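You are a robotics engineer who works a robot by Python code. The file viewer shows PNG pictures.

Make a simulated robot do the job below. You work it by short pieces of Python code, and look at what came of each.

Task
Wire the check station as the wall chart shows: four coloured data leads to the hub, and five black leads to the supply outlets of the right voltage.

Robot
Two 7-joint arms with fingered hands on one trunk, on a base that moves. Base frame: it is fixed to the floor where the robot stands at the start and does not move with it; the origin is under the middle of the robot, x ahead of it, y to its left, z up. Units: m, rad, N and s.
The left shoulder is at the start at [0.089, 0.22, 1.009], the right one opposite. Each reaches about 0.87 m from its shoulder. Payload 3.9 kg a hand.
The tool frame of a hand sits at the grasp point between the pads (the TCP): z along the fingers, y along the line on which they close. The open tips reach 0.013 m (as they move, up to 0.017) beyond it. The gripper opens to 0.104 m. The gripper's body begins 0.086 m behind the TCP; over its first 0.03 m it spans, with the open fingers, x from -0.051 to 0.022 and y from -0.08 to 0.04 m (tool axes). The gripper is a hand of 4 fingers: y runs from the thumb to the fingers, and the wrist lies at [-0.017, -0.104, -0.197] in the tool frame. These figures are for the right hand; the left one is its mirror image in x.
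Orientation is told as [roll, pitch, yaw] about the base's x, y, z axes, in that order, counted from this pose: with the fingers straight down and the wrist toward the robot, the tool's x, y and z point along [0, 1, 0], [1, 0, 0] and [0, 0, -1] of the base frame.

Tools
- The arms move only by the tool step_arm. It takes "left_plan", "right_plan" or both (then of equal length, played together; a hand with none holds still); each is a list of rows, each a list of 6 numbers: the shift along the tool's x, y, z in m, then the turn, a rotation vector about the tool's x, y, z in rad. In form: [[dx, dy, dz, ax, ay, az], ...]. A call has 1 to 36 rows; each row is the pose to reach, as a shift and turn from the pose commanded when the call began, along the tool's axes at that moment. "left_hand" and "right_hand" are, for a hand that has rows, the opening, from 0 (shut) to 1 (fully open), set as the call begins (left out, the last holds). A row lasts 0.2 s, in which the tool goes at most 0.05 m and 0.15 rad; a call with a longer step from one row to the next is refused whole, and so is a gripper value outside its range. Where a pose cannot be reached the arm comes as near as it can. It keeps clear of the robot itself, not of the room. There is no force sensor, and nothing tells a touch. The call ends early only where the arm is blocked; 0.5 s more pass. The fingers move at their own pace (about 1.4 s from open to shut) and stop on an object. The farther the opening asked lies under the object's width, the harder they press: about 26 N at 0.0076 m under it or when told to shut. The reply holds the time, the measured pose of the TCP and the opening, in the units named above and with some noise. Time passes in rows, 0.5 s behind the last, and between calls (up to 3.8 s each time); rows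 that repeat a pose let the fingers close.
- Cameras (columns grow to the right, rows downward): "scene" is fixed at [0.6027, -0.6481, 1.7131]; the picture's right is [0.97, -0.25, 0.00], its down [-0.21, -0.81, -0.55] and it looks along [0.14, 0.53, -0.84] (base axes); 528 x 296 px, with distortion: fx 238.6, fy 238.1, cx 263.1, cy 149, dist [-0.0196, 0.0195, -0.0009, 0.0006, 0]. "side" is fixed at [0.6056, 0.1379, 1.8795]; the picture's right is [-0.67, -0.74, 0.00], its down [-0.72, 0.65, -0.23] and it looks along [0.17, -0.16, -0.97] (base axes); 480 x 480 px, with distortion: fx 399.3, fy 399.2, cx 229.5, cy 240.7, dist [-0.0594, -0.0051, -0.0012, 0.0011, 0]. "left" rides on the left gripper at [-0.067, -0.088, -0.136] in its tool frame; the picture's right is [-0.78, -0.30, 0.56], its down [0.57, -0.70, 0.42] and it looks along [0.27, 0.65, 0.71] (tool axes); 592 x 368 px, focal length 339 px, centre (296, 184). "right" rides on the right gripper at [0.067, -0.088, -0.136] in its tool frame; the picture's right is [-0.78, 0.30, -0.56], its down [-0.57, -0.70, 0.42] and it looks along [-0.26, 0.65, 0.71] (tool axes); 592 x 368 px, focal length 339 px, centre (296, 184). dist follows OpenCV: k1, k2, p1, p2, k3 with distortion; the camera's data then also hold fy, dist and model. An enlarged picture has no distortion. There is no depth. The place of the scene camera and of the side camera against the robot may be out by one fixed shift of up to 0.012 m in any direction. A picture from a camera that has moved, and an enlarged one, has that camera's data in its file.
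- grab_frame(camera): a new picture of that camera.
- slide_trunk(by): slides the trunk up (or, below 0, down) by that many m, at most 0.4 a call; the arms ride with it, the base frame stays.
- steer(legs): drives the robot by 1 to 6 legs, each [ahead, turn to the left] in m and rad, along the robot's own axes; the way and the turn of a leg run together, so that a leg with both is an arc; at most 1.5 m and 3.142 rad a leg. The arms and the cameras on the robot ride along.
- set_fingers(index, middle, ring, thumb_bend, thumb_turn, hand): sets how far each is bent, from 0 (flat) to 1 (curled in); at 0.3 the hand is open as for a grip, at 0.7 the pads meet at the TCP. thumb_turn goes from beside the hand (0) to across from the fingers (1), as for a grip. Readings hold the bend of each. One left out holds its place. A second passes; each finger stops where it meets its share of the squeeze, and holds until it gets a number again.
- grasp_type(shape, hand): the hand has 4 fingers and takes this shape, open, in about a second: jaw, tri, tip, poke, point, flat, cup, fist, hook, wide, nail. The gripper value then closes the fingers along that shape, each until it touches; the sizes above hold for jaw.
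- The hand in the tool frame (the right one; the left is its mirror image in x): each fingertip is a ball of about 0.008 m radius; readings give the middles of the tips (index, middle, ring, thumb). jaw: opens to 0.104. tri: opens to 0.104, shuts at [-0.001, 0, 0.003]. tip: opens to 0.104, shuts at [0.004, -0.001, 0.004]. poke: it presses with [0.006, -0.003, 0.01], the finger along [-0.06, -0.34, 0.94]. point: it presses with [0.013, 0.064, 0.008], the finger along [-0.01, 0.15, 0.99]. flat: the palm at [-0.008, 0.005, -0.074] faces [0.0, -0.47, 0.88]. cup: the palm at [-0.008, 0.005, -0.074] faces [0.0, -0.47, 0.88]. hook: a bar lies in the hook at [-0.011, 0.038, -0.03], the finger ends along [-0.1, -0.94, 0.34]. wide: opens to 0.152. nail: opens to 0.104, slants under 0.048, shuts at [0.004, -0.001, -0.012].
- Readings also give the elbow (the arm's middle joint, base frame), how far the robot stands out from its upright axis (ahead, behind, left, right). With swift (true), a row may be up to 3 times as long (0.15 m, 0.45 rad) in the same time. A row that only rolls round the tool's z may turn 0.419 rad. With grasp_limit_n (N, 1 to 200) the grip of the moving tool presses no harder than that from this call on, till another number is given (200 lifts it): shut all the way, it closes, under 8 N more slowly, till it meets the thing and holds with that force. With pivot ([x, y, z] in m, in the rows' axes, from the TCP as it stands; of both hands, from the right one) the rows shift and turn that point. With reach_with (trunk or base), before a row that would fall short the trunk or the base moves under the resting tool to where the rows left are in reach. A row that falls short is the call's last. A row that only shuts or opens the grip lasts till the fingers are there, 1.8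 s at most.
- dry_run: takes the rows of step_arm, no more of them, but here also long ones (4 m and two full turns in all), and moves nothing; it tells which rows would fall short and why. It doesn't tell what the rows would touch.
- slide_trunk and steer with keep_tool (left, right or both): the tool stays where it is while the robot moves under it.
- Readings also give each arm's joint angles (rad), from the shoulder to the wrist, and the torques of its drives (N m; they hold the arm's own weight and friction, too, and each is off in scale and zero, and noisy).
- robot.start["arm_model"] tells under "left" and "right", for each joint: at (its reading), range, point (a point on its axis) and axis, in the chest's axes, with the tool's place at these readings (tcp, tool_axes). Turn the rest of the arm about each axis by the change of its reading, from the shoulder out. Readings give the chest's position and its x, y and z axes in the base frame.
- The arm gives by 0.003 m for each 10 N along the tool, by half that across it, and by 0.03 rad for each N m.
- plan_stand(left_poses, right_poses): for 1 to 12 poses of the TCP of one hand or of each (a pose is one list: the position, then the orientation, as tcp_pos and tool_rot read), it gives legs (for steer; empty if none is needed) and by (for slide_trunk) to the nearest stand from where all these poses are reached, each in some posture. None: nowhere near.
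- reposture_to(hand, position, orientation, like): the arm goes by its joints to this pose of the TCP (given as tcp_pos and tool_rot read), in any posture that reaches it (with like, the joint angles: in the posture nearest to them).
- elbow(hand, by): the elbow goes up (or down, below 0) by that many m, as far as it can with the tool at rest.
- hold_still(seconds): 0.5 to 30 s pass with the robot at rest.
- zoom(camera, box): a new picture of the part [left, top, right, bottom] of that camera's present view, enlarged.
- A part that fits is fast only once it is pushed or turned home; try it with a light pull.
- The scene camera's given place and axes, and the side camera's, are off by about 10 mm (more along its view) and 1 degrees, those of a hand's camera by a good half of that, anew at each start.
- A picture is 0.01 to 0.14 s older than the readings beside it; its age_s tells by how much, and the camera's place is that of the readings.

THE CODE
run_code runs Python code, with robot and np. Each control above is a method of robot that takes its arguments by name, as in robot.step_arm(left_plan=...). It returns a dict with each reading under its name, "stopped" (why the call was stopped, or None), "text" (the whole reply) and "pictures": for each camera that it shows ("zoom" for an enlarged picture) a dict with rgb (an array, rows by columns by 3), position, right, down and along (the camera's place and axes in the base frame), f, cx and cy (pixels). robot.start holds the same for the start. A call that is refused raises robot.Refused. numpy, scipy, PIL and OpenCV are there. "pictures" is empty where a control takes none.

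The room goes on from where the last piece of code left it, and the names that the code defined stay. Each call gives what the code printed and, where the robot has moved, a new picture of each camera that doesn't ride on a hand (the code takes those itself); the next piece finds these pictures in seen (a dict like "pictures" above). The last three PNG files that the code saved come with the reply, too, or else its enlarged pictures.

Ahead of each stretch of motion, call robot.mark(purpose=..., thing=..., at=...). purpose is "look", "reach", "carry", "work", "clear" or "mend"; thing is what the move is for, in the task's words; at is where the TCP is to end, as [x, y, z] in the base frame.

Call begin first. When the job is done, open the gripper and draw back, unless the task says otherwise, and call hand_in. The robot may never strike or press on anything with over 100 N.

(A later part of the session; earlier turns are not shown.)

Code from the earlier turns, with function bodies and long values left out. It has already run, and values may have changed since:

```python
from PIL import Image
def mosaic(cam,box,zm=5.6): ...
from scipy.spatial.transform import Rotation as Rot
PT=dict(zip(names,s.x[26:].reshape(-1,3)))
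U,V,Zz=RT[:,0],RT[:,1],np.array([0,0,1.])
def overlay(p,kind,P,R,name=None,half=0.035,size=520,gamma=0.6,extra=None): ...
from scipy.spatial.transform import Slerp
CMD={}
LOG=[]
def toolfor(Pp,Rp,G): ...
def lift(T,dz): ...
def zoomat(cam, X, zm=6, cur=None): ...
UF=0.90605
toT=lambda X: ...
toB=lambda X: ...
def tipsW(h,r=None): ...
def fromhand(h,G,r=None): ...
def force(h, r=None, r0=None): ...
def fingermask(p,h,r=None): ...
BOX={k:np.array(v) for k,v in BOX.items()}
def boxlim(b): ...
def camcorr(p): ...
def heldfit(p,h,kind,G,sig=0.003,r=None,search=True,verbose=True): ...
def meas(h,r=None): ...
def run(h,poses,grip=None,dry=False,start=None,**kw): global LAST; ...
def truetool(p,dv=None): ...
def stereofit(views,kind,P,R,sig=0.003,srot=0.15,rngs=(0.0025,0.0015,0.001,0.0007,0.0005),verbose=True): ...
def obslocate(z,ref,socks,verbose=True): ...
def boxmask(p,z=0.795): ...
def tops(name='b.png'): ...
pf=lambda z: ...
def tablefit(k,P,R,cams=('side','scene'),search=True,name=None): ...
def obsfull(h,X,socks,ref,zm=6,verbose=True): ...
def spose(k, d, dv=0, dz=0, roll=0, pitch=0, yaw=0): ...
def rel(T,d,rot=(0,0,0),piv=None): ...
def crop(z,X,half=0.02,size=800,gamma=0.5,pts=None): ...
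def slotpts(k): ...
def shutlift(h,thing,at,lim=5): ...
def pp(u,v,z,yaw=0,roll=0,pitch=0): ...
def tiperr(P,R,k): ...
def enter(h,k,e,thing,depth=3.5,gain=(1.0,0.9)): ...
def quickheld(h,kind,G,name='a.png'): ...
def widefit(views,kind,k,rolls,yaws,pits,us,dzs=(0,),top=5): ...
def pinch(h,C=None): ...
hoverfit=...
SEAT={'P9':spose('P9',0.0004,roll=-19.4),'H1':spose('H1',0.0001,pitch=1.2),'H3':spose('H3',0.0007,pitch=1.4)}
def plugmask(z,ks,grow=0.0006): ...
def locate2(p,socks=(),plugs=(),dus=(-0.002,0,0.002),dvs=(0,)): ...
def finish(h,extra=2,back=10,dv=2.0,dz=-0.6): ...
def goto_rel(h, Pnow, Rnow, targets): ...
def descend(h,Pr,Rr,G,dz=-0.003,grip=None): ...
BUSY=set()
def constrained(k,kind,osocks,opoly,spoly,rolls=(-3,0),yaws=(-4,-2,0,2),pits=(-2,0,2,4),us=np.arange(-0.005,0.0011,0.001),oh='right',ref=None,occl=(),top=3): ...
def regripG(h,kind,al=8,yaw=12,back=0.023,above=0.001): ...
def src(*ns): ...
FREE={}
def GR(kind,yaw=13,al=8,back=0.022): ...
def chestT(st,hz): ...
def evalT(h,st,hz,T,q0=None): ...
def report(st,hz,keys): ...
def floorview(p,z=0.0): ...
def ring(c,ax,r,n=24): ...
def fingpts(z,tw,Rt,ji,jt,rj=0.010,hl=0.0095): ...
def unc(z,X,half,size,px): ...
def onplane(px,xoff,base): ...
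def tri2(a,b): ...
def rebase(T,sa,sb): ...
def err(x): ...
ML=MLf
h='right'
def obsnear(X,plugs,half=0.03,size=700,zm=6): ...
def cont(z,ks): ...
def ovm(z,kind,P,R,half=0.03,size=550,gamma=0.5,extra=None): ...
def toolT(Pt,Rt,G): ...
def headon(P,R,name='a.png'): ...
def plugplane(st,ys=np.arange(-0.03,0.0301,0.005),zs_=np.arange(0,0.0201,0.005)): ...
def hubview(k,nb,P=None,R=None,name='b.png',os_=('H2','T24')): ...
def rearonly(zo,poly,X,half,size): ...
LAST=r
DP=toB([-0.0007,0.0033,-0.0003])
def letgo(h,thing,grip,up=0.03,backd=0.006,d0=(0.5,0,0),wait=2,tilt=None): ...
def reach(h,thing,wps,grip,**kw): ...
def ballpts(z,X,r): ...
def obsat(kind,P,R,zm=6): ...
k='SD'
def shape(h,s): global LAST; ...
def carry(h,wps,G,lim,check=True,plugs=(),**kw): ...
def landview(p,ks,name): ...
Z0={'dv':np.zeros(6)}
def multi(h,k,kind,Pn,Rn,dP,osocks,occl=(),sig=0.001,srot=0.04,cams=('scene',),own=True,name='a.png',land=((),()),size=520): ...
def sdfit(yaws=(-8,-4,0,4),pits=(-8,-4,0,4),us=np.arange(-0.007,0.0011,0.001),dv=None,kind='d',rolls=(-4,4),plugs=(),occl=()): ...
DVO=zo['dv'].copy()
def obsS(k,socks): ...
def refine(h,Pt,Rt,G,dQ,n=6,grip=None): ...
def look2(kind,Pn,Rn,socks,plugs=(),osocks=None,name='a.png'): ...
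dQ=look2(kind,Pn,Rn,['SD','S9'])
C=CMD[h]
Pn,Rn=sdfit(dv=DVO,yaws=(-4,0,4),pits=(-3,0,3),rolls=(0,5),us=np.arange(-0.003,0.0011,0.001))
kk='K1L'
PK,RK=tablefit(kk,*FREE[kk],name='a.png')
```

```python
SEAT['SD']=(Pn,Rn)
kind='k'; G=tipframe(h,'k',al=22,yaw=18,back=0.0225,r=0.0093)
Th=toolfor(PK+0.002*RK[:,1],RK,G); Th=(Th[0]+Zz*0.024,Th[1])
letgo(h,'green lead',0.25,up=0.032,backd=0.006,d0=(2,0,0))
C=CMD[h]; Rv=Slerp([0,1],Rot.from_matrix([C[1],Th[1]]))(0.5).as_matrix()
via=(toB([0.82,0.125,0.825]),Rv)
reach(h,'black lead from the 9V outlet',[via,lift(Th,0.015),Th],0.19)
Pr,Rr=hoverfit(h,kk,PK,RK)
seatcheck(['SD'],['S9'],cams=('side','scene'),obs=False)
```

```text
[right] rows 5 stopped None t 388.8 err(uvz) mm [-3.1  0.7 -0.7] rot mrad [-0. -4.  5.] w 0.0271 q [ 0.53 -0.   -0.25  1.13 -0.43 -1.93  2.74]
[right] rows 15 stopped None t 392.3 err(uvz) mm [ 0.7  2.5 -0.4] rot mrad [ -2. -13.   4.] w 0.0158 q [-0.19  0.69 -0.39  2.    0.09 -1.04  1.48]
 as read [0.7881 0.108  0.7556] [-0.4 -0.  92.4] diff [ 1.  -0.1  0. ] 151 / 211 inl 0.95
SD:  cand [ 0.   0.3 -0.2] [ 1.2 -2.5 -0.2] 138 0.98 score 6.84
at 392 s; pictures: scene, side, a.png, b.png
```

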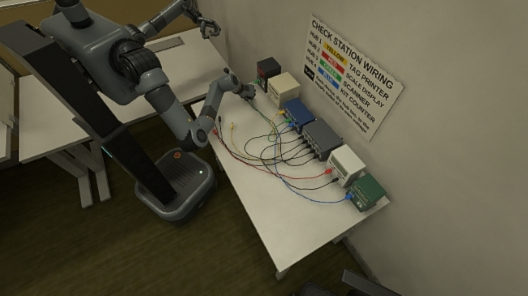

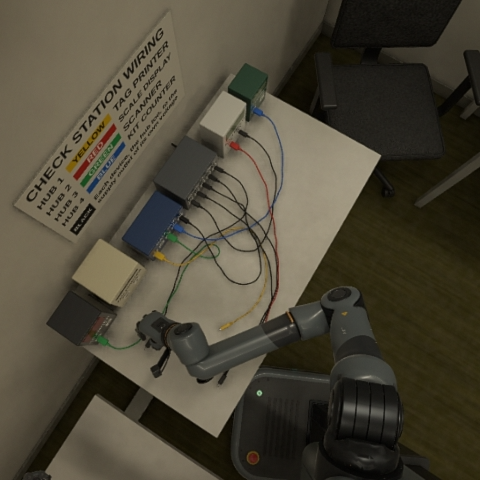

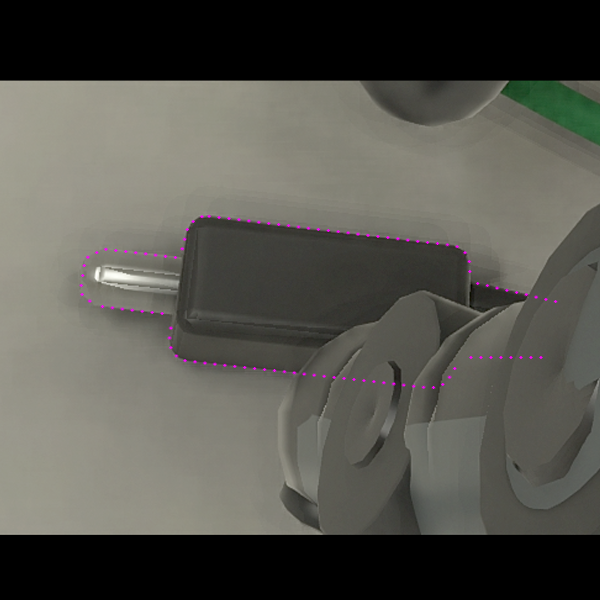

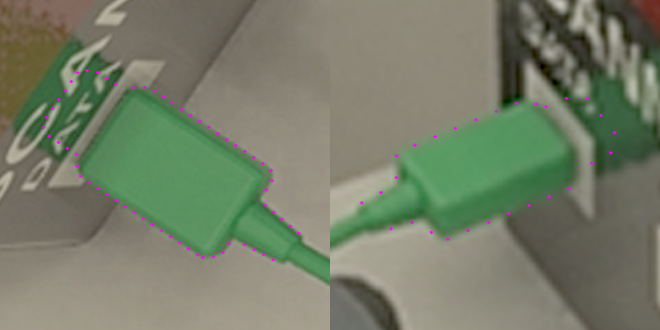

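```python
tw=godown(h,Pr+0.0005*Rr[:,1],Rr,G,zt=0.7588)
zp=zoomat(h,Pr-0.014*Rr[:,0],zm=4.5); zo=zoomat('left',PK-0.014*RK[:,0]); zo['dv']=ML['dv'].copy()
Image.fromarray(np.hstack([overlay(zp,kind,Pr,Rr,half=0.035,size=600),crop(zo,PK-0.014*RK[:,0],0.04,600,gamma=0.55)])).save('a.png')
```

```text
[right] rows 4 stopped None t 393.3 err(uvz) mm [ 0.6 -0.1  0.8] rot mrad [5. 3. 3.] w 0.0159 q [-0.18  0.67 -0.4   1.93  0.1  -1.    1.47]
 F [-0.1  1.3 -4. ] tips z [0.7578 0.7614] in plug [[-22.9, -19.0, 2.2], [-20.9, 19.5, 5.8]]
at 393 s; pictures: scene, side, a.png
```

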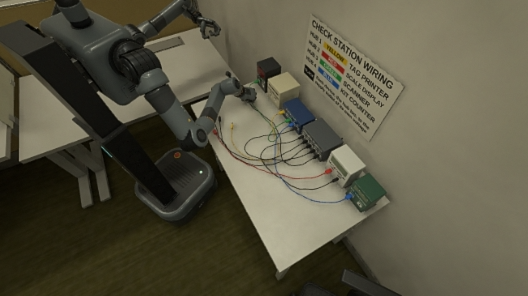

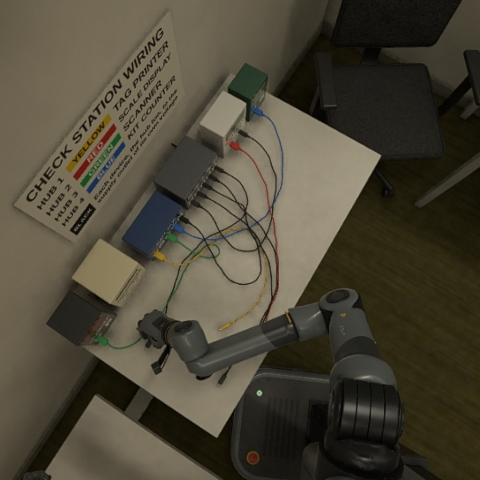

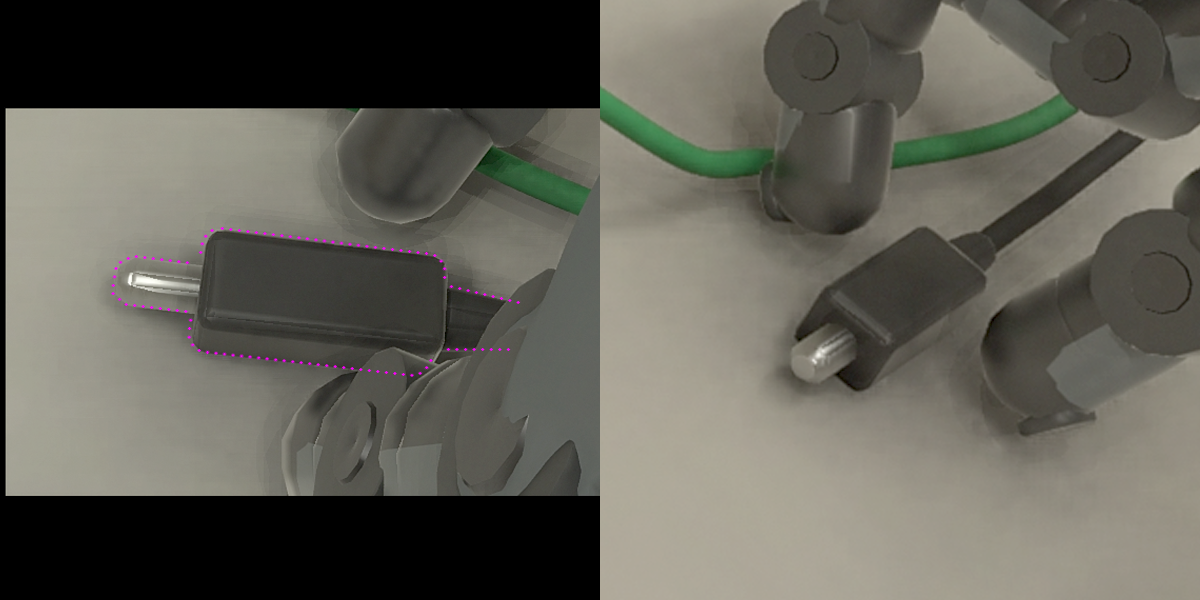

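```python
k='S9'; BUSY.add(k)
r=shutlift(h,'black lead to the scanner 9V socket',toolT(*spose(k,0.015),G)[0],lim=10)
print(LAST[h+'_fingertips'])
G=headfit(h,kind,quickheld(h,kind,G,name=None))
ps=carry(h,[pp(0.825,0.105,0.803,58,4),pp(0.865,0.112,0.797,18,8),spose(k,0.016,roll=8,yaw=-1.5)],G,16,plugs=['SD'])
```

```text
[right] rows 1 stopped None t 394.6 err(uvz) mm [0.3 0.1 0.2] rot mrad [5. 5. 2.] w 0.0045 q [-0.18  0.67 -0.4   1.93  0.1  -1.    1.47]
[right] rows 5 stopped None t 396.1 err(uvz) mm [ 0.5  0.2 -0.4] rot mrad [4. 6. 1.] w 0.0025 q [-0.18  0.72 -0.37  2.02  0.14 -1.07  1.46]
[[0.0081, 0.0105, 0.0042], [-0.0108, -0.0029, -0.0553], [-0.0298, -0.0049, -0.0633], [-0.0021, -0.0112, 0.0033]]
 plug true [0.7843 0.1061 0.7871] [  1.9  -0.  104.9] n 142 / 218 inl 0.95 sd [ 0.2  0.1  0.6 18.3 16.8  7.3] | shift in hand [-1.9  3.8 -2.3] [ 1.6  0.5 12.4] | read->true [0. 0. 0.]
[ 0.0188 -0.0088  0.0167]
 stereo [0.7843 0.1061 0.787 ] [  2.3  -0.5 105.1] tip [0.782  0.1148 0.7871] n 215 inl 0.95 sd [ 0.   0.   0.1 10.8  6.   3. ]
 G [ 0.0188 -0.0087  0.0168] tips in plug frame [[-22.4, -10.1, 6.1], [-20.3, 13.8, 5.0]]
17 every row is in reach
at 396 s; pictures: scene, side, a.png
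```

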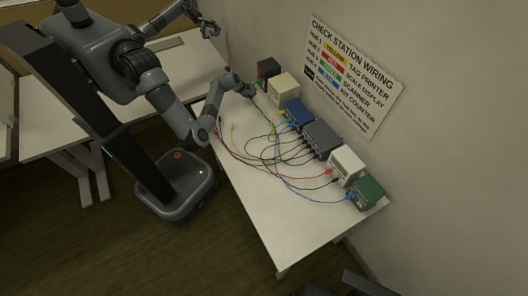

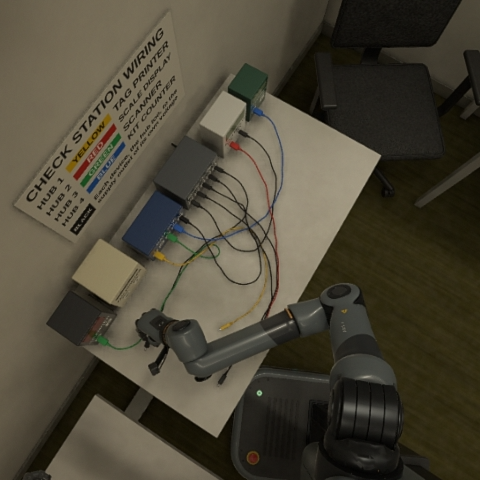

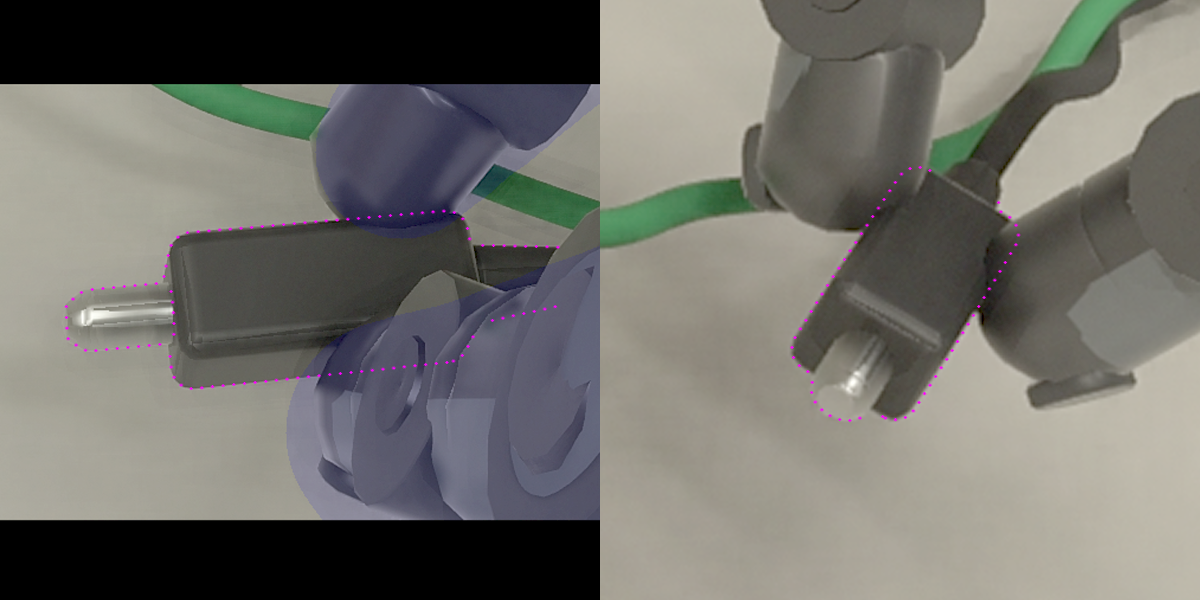

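```python
r=run(h,ps,grip=0,start=CMD[h],grasp_limit_n=13)
print(LAST[h+'_fingertips'])
Pq,Rq=fromhand(h,G); print(tiperr(Pq+DP,Rq,k))
p=mosaic(h,[0,0,592,368],zm=2); fingermask(p,h); locate2(p,['S9'],['D_SD'],dus=np.arange(-0.003,0.0031,0.001),dvs=np.arange(-0.003,0.0031,0.001)); dP=truetool(p)[0]-meas(h)[0]; print(toT(dP)); landview(p,['D_SD'],'b.png')
t,Rk=camcorr(p); zp=zoomat(h,Pq-0.010*Rq[:,0],zm=5); zp['dv']=p['dv']; fingermask(zp,h); boxmask(zp)
P1,R1,G1=heldfit(zp,h,kind,G,sig=0.002,search=True); print(tiperr(P1,R1,k))
X=PT[k]-0.015*U; zo=zoomat('left',X); zo['dv']=DVO.copy(); zc=obsfull('scene',X,['S9','TD'],Z0); zd=obsfull('side',X,['S9'],Z0)
Image.fromarray(np.vstack([np.hstack([overlay(z,kind,P1,R1,half=0.03,size=500,gamma=0.5,extra=slotpts(k)) for z in zz]) for zz in((zp,zo),(zc,zd))])).save('a.png')
```

```text
[right] rows 17 stopped None t 399.9 err(uvz) mm [-1.3 -1.5 -0. ] rot mrad [ 0. 10.  5.] w 0.0031 q [ 0.52  0.04 -0.11  1.15 -0.29 -1.96  2.82]
[[0.008, 0.0102, 0.0049], [-0.0108, -0.0025, -0.057], [-0.0295, -0.0047, -0.0634], [-0.0038, -0.0109, 0.0039]]
[-8.4 -1.3 -0.4]
 locate2 score 121 dv [ 0.5  3.1 -0.9 -1.9  1.9  0.6] sd at plug [0.15 0.14 0.45] start [0. 1.]
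[-0.0003  0.0036 -0.0003]
 plug true [0.8882 0.1047 0.7903] [ 5.4  0.8 -0.2] n 129 / 219 inl 1.00 sd [ 0.1  0.2  0.7 19.1 15.5  6.1] | shift in hand [-0.1  0.4  0.7] [-2.7  0.2  1. ] | read->true [-0.3  3.6 -0.4]
[-8.1 -0.5  0.2]
 observer shift px [0 0] q 2.63/0.62 n 164 med 0.32
 observer shift px [ 0 -1] q 3.65/0.39 n 69 med 0.10
at 400 s; pictures: scene, side, b.png, a.png
```

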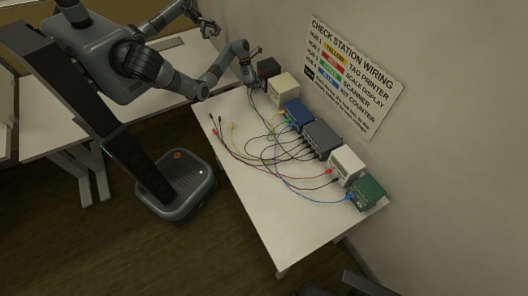

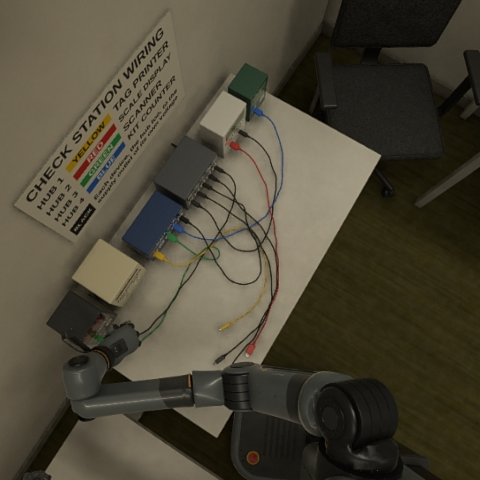

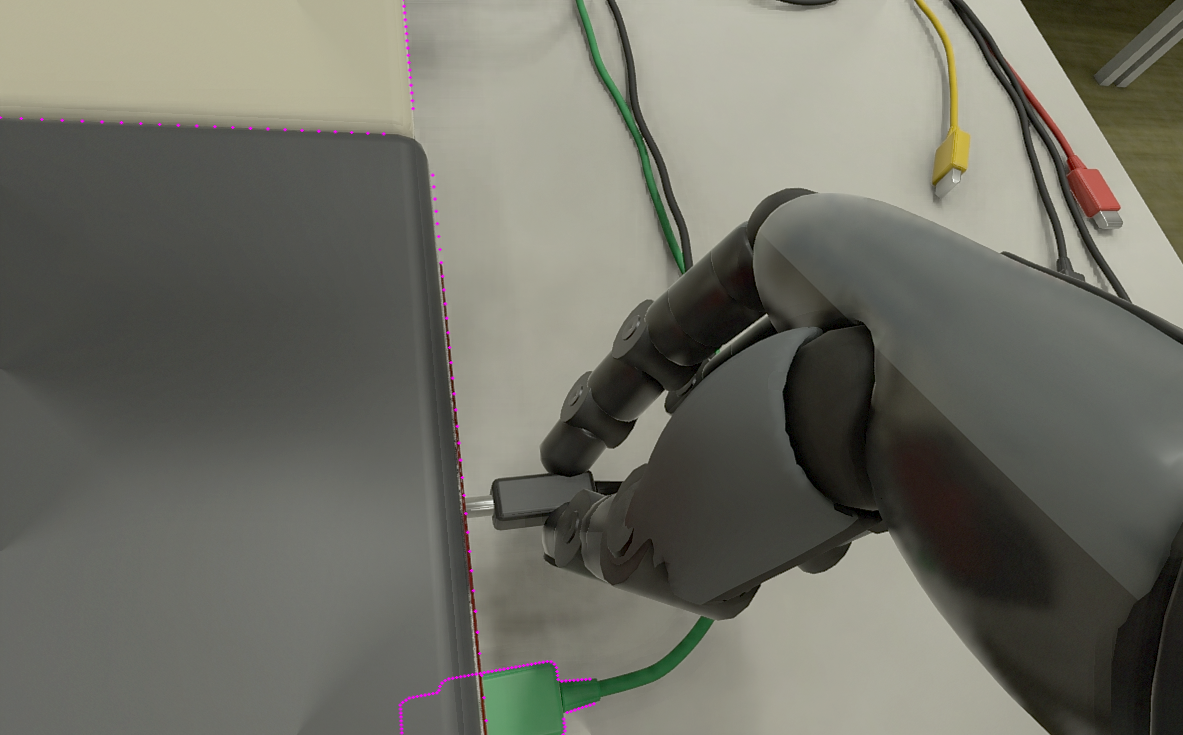

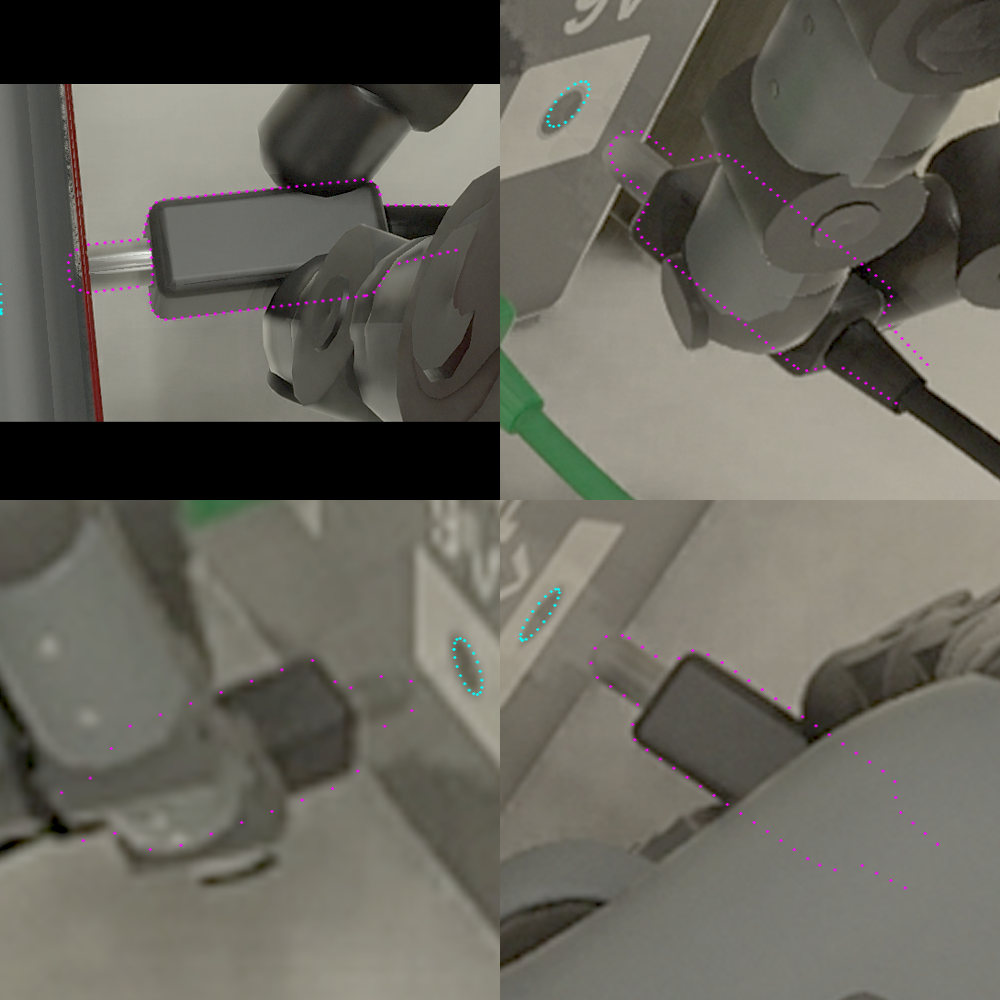

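```python
obslocate(zo,ML,['S9']); 
for z in (zo,zc,zd): handmask(z,h,dP,0.001)
Ps,Rs=stereofit([zp,zo,zc,zd],kind,P1,R1,sig=0.001,srot=0.05,rngs=(0.001,0.0008,0.0006,0.0005)); print(tiperr(Ps,Rs,k))
Pt,Rt=stereofit([zo,zc,zd],kind,P1,R1,sig=0.0015,srot=0.02,rngs=(0.001,0.0008,0.0006,0.0005)); print(tiperr(Pt,Rt,k))
Image.fromarray(np.vstack([np.hstack([ovm(z,kind,Ps,Rs,half=0.03,size=450,gamma=0.5,extra=slotpts(k)) for z in zz]) for zz in((zp,zo),(zc,zd))])).save('a.png')
print(np.round((tipsW(h)[[0,3]]+dP-Ps)@Rs*1e3,1))
C0=CMD[h]; piv=pinch(h)
print(run(h,[rel(C0,[12*f,0,0],(0,0,-2*f),piv) for f in (0.5,1)]+[rel(C0,[12+16*f,4*f,0],(0,0,-2-6*f),piv) for f in (0.3,0.6,1)],dry=True,start=C0)['text'][:300])
```

```text
observer shift px [-7  3] q 4.00/0.30 n 72 med 0.45
 stereo [0.8883 0.1049 0.7908] [ 5.3  0.3 -0.2] tip [0.8973 0.1048 0.7908] n 267 inl 0.99 sd [ 0.   0.   0.1 12.9  3.7  2.6]
[-8.  -0.4  0.8]
 stereo [0.8881 0.1049 0.7908] [ 6.2  0.6 -0.5] tip [0.8971 0.1048 0.7907] n 142 inl 0.99 sd [ 0.1  0.1  0.1 16.9  4.9  8.7]
[-8.1 -0.4  0.7]
[[-22.3 -10.3   3.9]
 [-21.3  13.9   3.4]]
every row is in reach
right fingertips at the last pose, as now bent (base frame): [[0.836, 0.331, 0.794], [0.803, 0.347, 0.849], [0.785, 0.356, 0.85], [0.834, 0.354, 0.797]]
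at 400 s; pictures: scene, side, a.png
```

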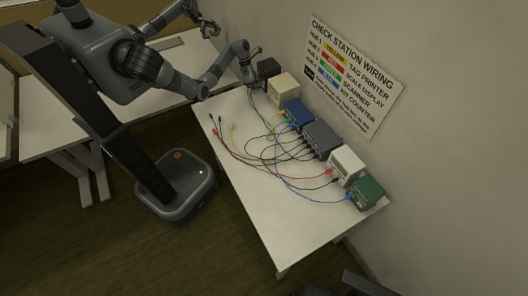

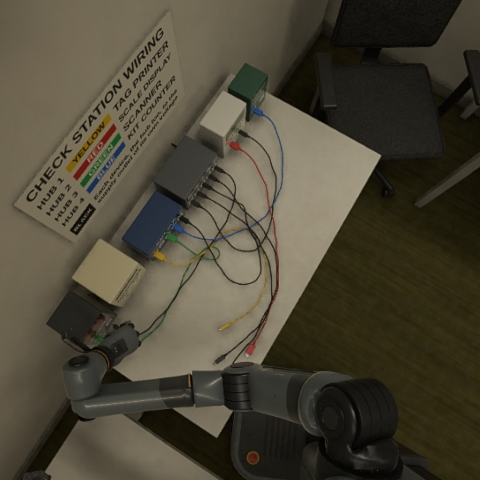

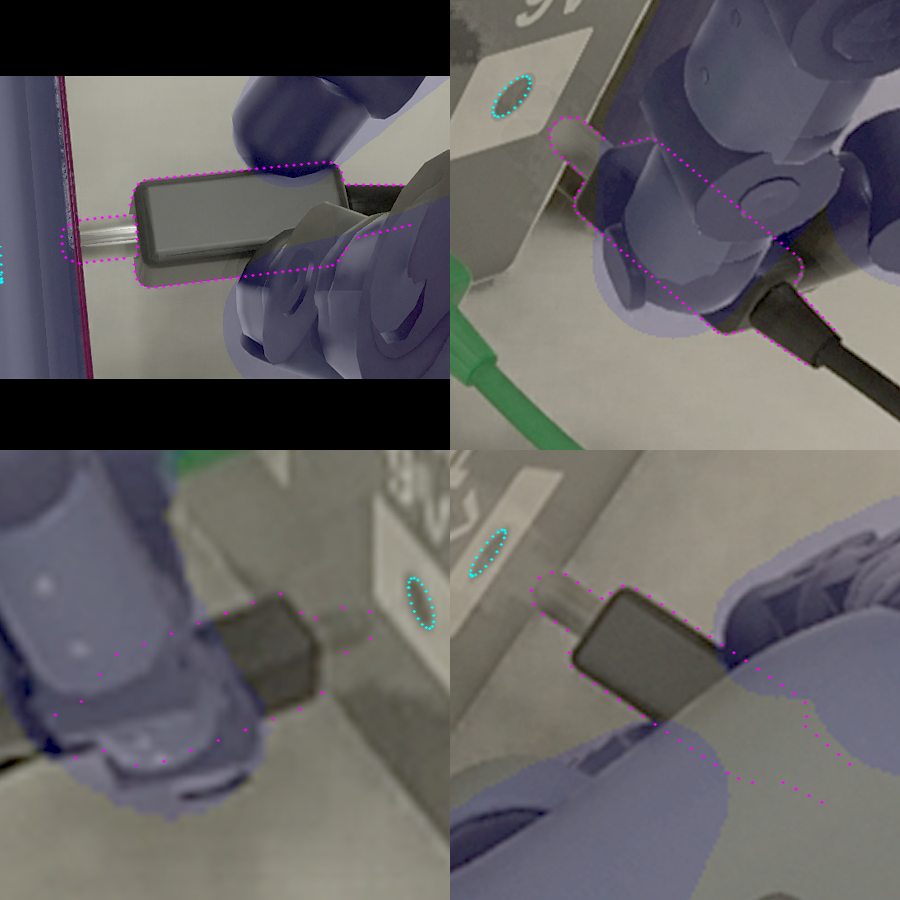

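```python
def allviews(k,kind,plugs,osocks,occl=(),cams=('scene','side'),fixobs=None,socks=()):
    p=mosaic(h,[0,0,592,368],zm=2); fingermask(p,h); locate2(p,list(socks),list(plugs),dus=np.arange(-0.003,0.0031,0.001),dvs=np.arange(-0.002,0.0021,0.001)); dQ=truetool(p)[0]-meas(h)[0]
    t,Rk=camcorr(p); zp=zoomat(h,Rk.T@(PT[k]-0.02*U-t),zm=5); zp['dv']=p['dv']; fingermask(zp,h); boxmask(zp); plugmask(zp,occl); vs=[zp]; X=PT[k]-0.015*U
    if fixobs is not False:
        if fixobs is None: zo=obsfull('left',X,osocks,ML,verbose=True)
        else: zo=zoomat('left',X); zo['dv']=fixobs.copy()
        handmask(zo,h,dQ,0.0); plugmask(zo,occl); vs.append(zo)
    for c in cams:
        z=zoomat(c,X); z['dv']=FIXDV[c].copy(); handmask(z,h,dQ,0.001); plugmask(z,occl); vs.append(z)
    return vs,dQ
def slot4(k,kind,plugs,osocks,occl=(),cams=('scene','side'),fixobs=None,rolls=(0,),yaws=(-6,-3,0,3,6),pits=(-4,0,4),us=np.arange(-0.009,0.0011,0.001),nb=(),socks=()):
    vs,dQ=allviews(k,kind,plugs,osocks,occl,cams,fixobs,socks)
    Pn,Rn=widefit(vs,kind,k,rolls,yaws,pits,us,top=3)
    ims=[overlay(z,kind,Pn,Rn,half=0.032,size=480,gamma=0.5,extra=slotpts(k)) for z in vs]
    while len(ims) not in (2,4): ims.append(np.zeros_like(ims[0]))
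    Image.fromarray(np.vstack([np.hstack(ims[i:i+2]) for i in range(0,len(ims),2)])).save('a.png')
    print(' dP',np.round(toT(dQ)*1e3,1),'tip',tiperr(Pn,Rn,k),'tips in plug',np.round((tipsW(h)[[0,3]]+dQ-Pn)@Rn*1e3,1).tolist(),'to socket',np.round(toT(tipsW(h)[[0,3]]+dQ-PT[k])*1e3,1).tolist(),room(h,dP=dQ,plugs=nb)); return Pn,Rn
FIXDV={'scene':zc['dv'].copy(),'side':zd['dv'].copy()}; DVO=zo['dv'].copy()
r0=LAST; r=enter(h,k,np.array([-8.05,-0.4,0.75]),'black lead into the scanner 9V socket',depth=4.0); print(force(h,r,r0))
Pn,Rn=slot4(k,kind,['D_SD'],['S9'],fixobs=DVO,rolls=(6,),nb=['SD'])
```

```text
[right] rows 4 stopped None t 401.8 err(uvz) mm [-3.8 -0.6  0.9] rot mrad [ 1. 10. -2.] w 0.0033 q [ 0.56  0.05 -0.1   1.09 -0.28 -1.94  2.83]
[3.7 0.4 0.7]
 locate2 score 118 dv [ 0.6  2.8  0.  -1.2 -1.9  0. ] sd at plug [0.17 0.15 0.45] start [0. 0.]
  cand [-7.9 -0.   0.2] [ 6.6  0.8 -0. ] 162 0.94 score 6.08
  cand [-7.8  0.   0.3] [7.  0.7 0.1] 166 0.96 score 6.03
  cand [-7.9  0.   0.3] [6.5 0.8 0. ] 165 0.95 score 6.10
 dP [-0.1  2.7 -1.2] tip [1.1 0.  0.1] tips in plug [[-22.2, -10.8, 3.6], [-20.6, 13.2, 3.0]] to socket [[-30.0, -11.2, 2.9], [-28.4, 12.7, 5.0]] ['S t0.0 17.8']
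at 402 s; pictures: scene, side, a.png
```

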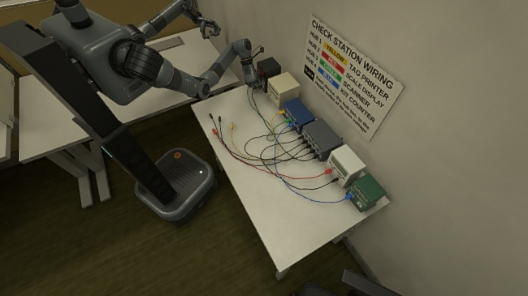

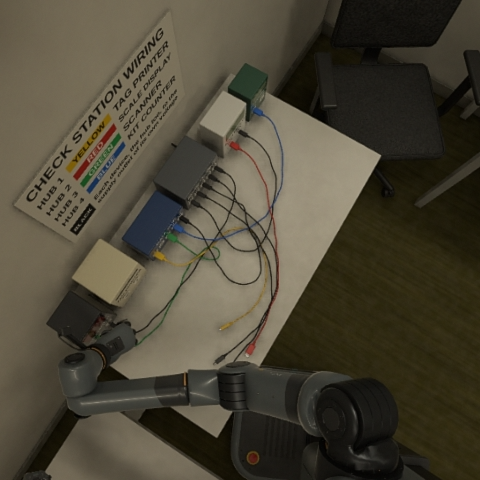

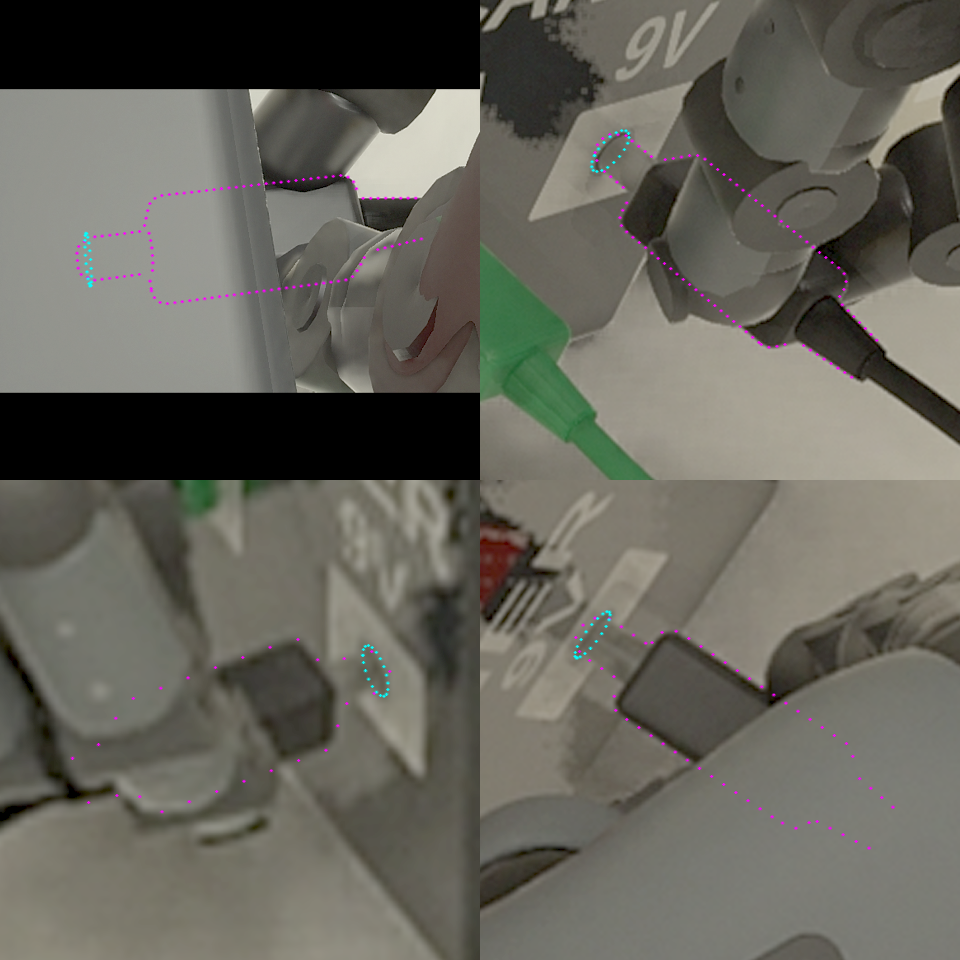

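```python
r=press2(h,du=10,dv0=1.0,dv=1.2,dz0=0,dz=0,yaw=-4,fs=(0.1,0.4,0.72,1))
Pn,Rn=slot4(k,kind,['D_SD'],['S9'],fixobs=DVO,rolls=(6,),nb=['SD'])
```

```text
[right] rows 4 stopped None t 403.0 err(uvz) mm [-6.1 -3.6 -1. ] rot mrad [ 1. 13. -3.] w 0.0019 q [ 0.62  0.05 -0.07  1.   -0.26 -1.94  2.89]
 F [9.3 5.8 2.1] tips [[0.8821 0.0906 0.7921]
 [0.8779 0.1125 0.7954]] [0.0079, 0.0111, 0.0051] [-0.0075, -0.0045, 0.0001]
 locate2 score 57 dv [ 1.3  2.5 -1.2 -1.3  1.2 -0.5] sd at plug [0.51 1.28 1.32] start [-1.  0.]
  cand [-5.3 -0.2  0.4] [7.4 5.  6.4] 79 0.95 score 3.88
  cand [-5.4 -0.2  0.4] [7.5 5.  6.4] 78 0.92 score 3.80
  cand [-4.8 -0.4 -0.2] [5.1 0.7 2.4] 51 0.96 score 3.12
 dP [-0.7  3.3  0.3] tip [ 3.6  0.8 -0.4] tips in plug [[-19.8, -8.9, 1.5], [-21.9, 13.5, 1.7]] to socket [[-23.9, -11.3, 2.5], [-28.1, 10.5, 5.8]] ['S i0.0 17.2']
at 403 s; pictures: scene, side, a.png
```

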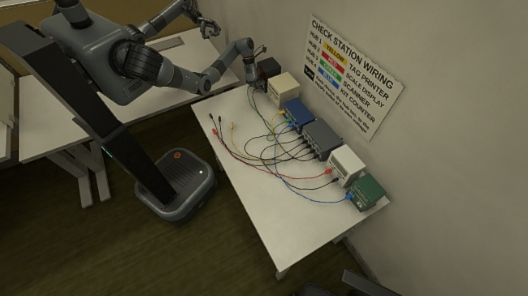

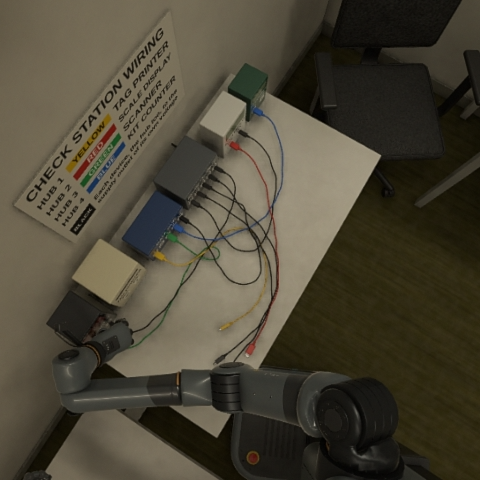

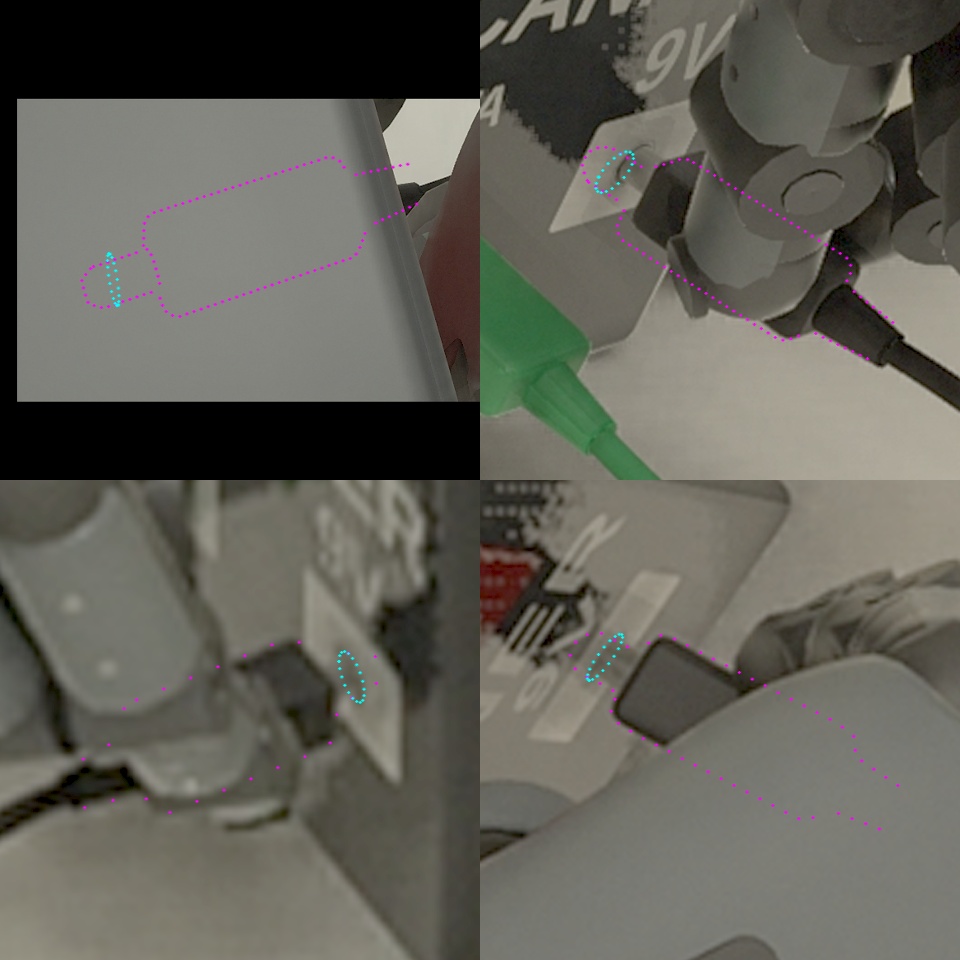

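```python
Pn,Rn=slot4(k,kind,['D_SD'],['S9'],fixobs=None,rolls=(6,),nb=['SD'],yaws=(0,3,6,9),pits=(-3,0,3,6),us=np.arange(-0.007,-0.003,0.001))
```

```text
locate2 score 58 dv [ 1.3  2.5 -1.2 -1.2  1.3 -0.6] sd at plug [0.52 1.28 1.32] start [-1.  0.]
 observer shift px [ 2 -2] q 2.77/0.38 n 51 med 0.30
  cand [-5.3 -0.5  0.6] [6.  2.5 2.3] 129 0.98 score 4.46
  cand [-5.3 -0.5  0.6] [5.9 2.5 2.3] 134 0.98 score 4.47
  cand [-5.2 -0.5  0.6] [5.8 2.5 2.4] 132 0.96 score 4.49
 dP [-0.7  3.3  0.3] tip [ 3.7 -0.1  0.2] tips in plug [[-19.1, -9.9, 2.1], [-22.6, 12.3, 3.0]] to socket [[-23.9, -11.3, 2.5], [-28.1, 10.5, 5.8]] ['S i0.0 17.2']
at 403 s; pictures: a.png
```

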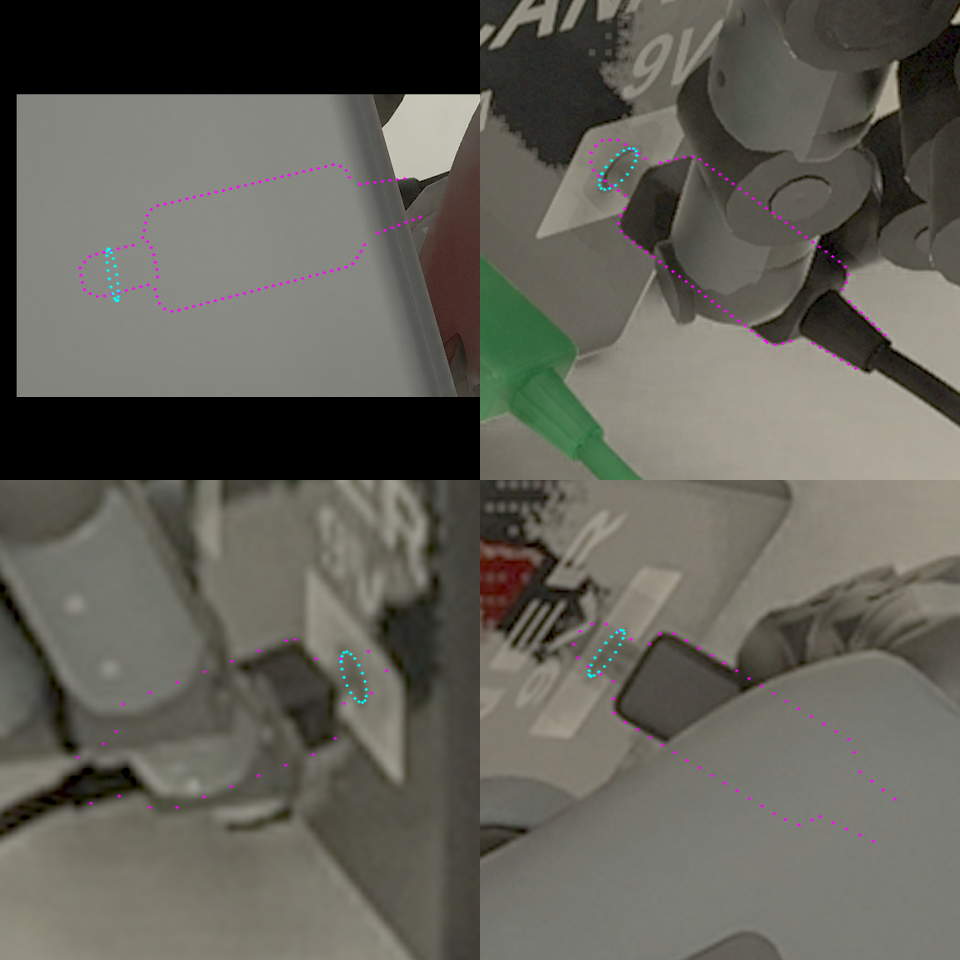

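```python
def shell(T,dP=DP):
    X=np.array([[0.022,y,z] for y in(-0.08,-0.06,-0.04,-0.02,0.0) for z in(-0.086,-0.116)]); Q=toT(T[0]+dP+X@T[1].T); return np.round(np.c_[(UF-Q[:,0])*1e3,Q[:,1]*1e3,Q[:,2]*1e3]).astype(int).tolist()
print(shell(meas(h)))
rr=[r_ for r_ in LOG if abs(r_['clock']-376.6)<0.1][0]; print('contact case',shell(meas(h,rr)))
print(boxlim(BOX['S']))
```

```text
[[-7, 160, 899], [4, 160, 927], [5, 144, 895], [15, 144, 923], [16, 128, 891], [27, 128, 919], [27, 112, 887], [38, 112, 915], [39, 96, 883], [49, 97, 912]]
contact case [[-14, 225, 875], [-10, 225, 905], [-8, 206, 874], [-4, 206, 904], [-2, 186, 874], [2, 186, 903], [3, 167, 873], [7, 167, 903], [9, 148, 872], [13, 148, 902]]
(array([0.9056, 0.0793, 0.7501]), array([1.0053, 0.1791, 0.8998]))
at 403 s; pictures: none, as the robot has not moved
```

```python
C0=CMD[h]; piv=pinch(h)
ps=[rel(C0,[11.5*f,1.6*min(1,0.45+2*f)+1.6*f,-0.6*min(1,0.45+2*f)],(0,-4*min(1,f/0.7),-1*f),piv) for f in (0.08,0.36,0.68,1)]
print(run(h,ps,dry=True,start=C0)['text'][:60])
r=run(h,ps,start=C0); print(force(h,r,r0),shell(meas(h))[2:4],LAST[h+'_fingertips'])
Pn,Rn=slot4(k,kind,['D_SD'],['S9'],fixobs=None,rolls=(6,),nb=['SD'],yaws=(-3,0,3,6),pits=(-3,0,3),us=np.arange(-0.005,0.0011,0.001))
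```

```text
every row is in reach
right fingertips at the last pose, as 
[right] rows 4 stopped None t 404.3 err(uvz) mm [-10.7  -4.2   0.1] rot mrad [-1. 25. -6.] w 0.0020 q [ 0.63  0.05 -0.08  0.97 -0.28 -1.89  2.94]
[21.3  7.8  0.6] [[3, 146, 897], [15, 147, 924]] [[0.0086, 0.0138, 0.0049], [-0.0112, -0.0033, -0.0573], [-0.0295, -0.0047, -0.0634], [-0.0063, -0.0039, 0.0008]]
 locate2 score 65 dv [ 0.7  3.3 -1.2 -1.6  1.2 -0.5] sd at plug [0.36 0.7  0.81] start [0. 1.]
 observer shift px [1 0] q 1.99/0.35 n 39 med 0.31
  cand [-0.3 -0.   0.2] [ 6.8  1.3 -1.8] 113 0.98 score 4.26
  cand [-0.3 -0.   0.2] [ 6.9  1.3 -1.8] 113 0.98 score 4.25
  cand [-0.3 -0.   0.2] [ 7.2  1.2 -1.6] 119 0.98 score 4.24
 dP [ 0.1  3.9 -0.2] tip [ 8.7 -0.3 -0. ] tips in plug [[-16.8, -11.1, 3.2], [-19.7, 12.3, 3.2]] to socket [[-17.4, -10.8, 2.4], [-19.5, 12.4, 5.2]] ['S t0.0 8.8']
at 404 s; pictures: scene, side, a.png
```

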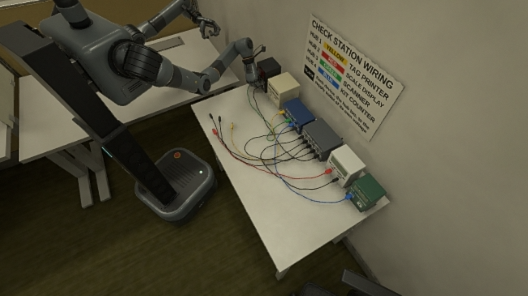

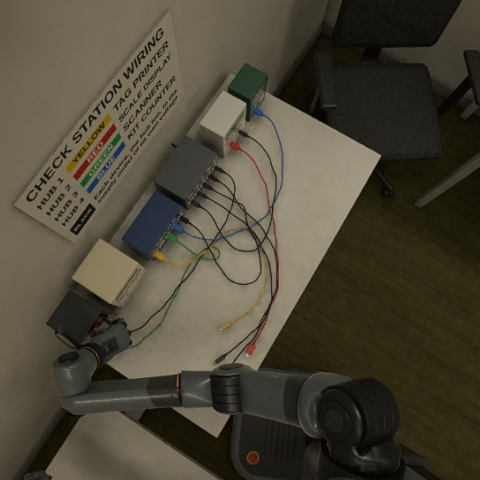

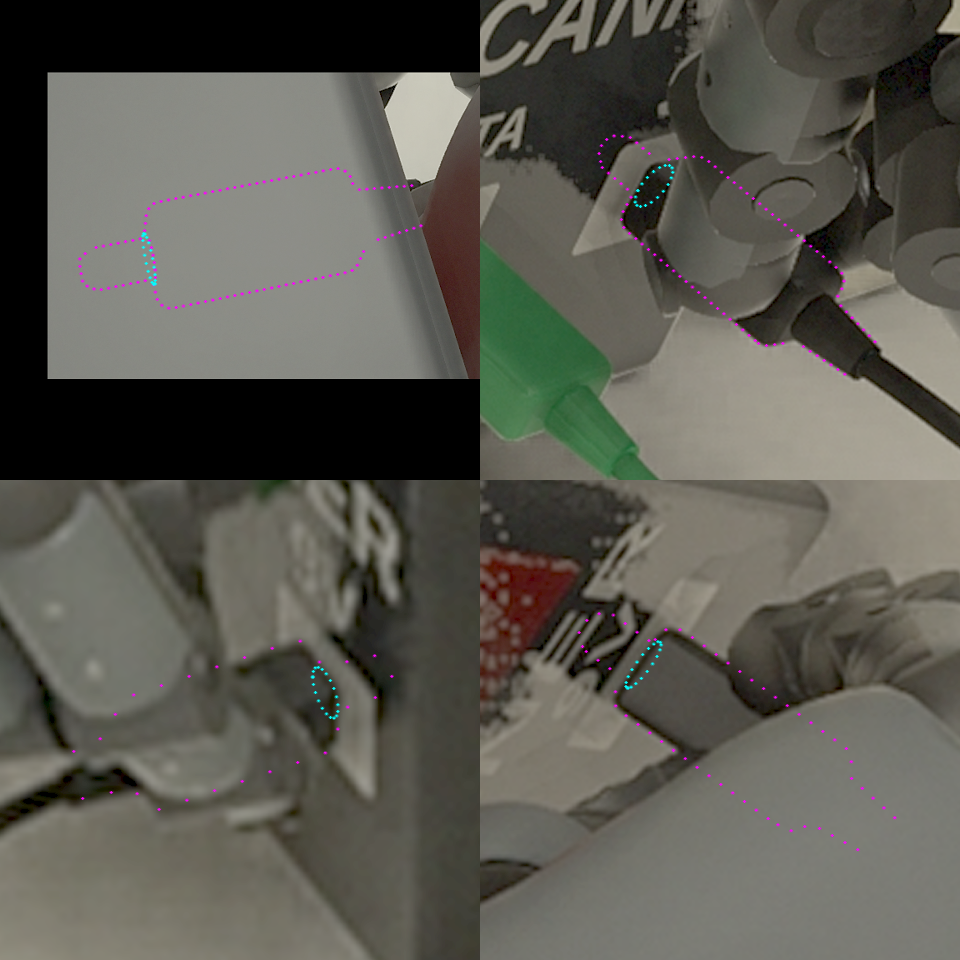

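```python
r=pull2(h,back=13,dv=-3.6,dz=0,yaw=2)
SEAT[k]=(Pn,Rn)
tops('b.png')
X=toB([0.637,-0.052,0.758]); zs=[zoomat(c,X) for c in ('side','scene','left')]; zs[2]['dv']=ML['dv'].copy()
Image.fromarray(np.hstack([crop(z,X,0.04,500,gamma=0.6) for z in zs])).save('a.png')
```

```text
[right] rows 3 stopped None t 405.2 err(uvz) mm [ 1.3 -1.7 -2.6] rot mrad [-0.  4. -5.] w 0.0020 q [ 0.57  0.05 -0.09  1.06 -0.3  -1.89  2.91]
 F [-9.1  4.9  0.8] [[0.8895 0.0921 0.7903]
 [0.8825 0.1139 0.7929]]
at 405 s; pictures: scene, side, b.png, a.png
```

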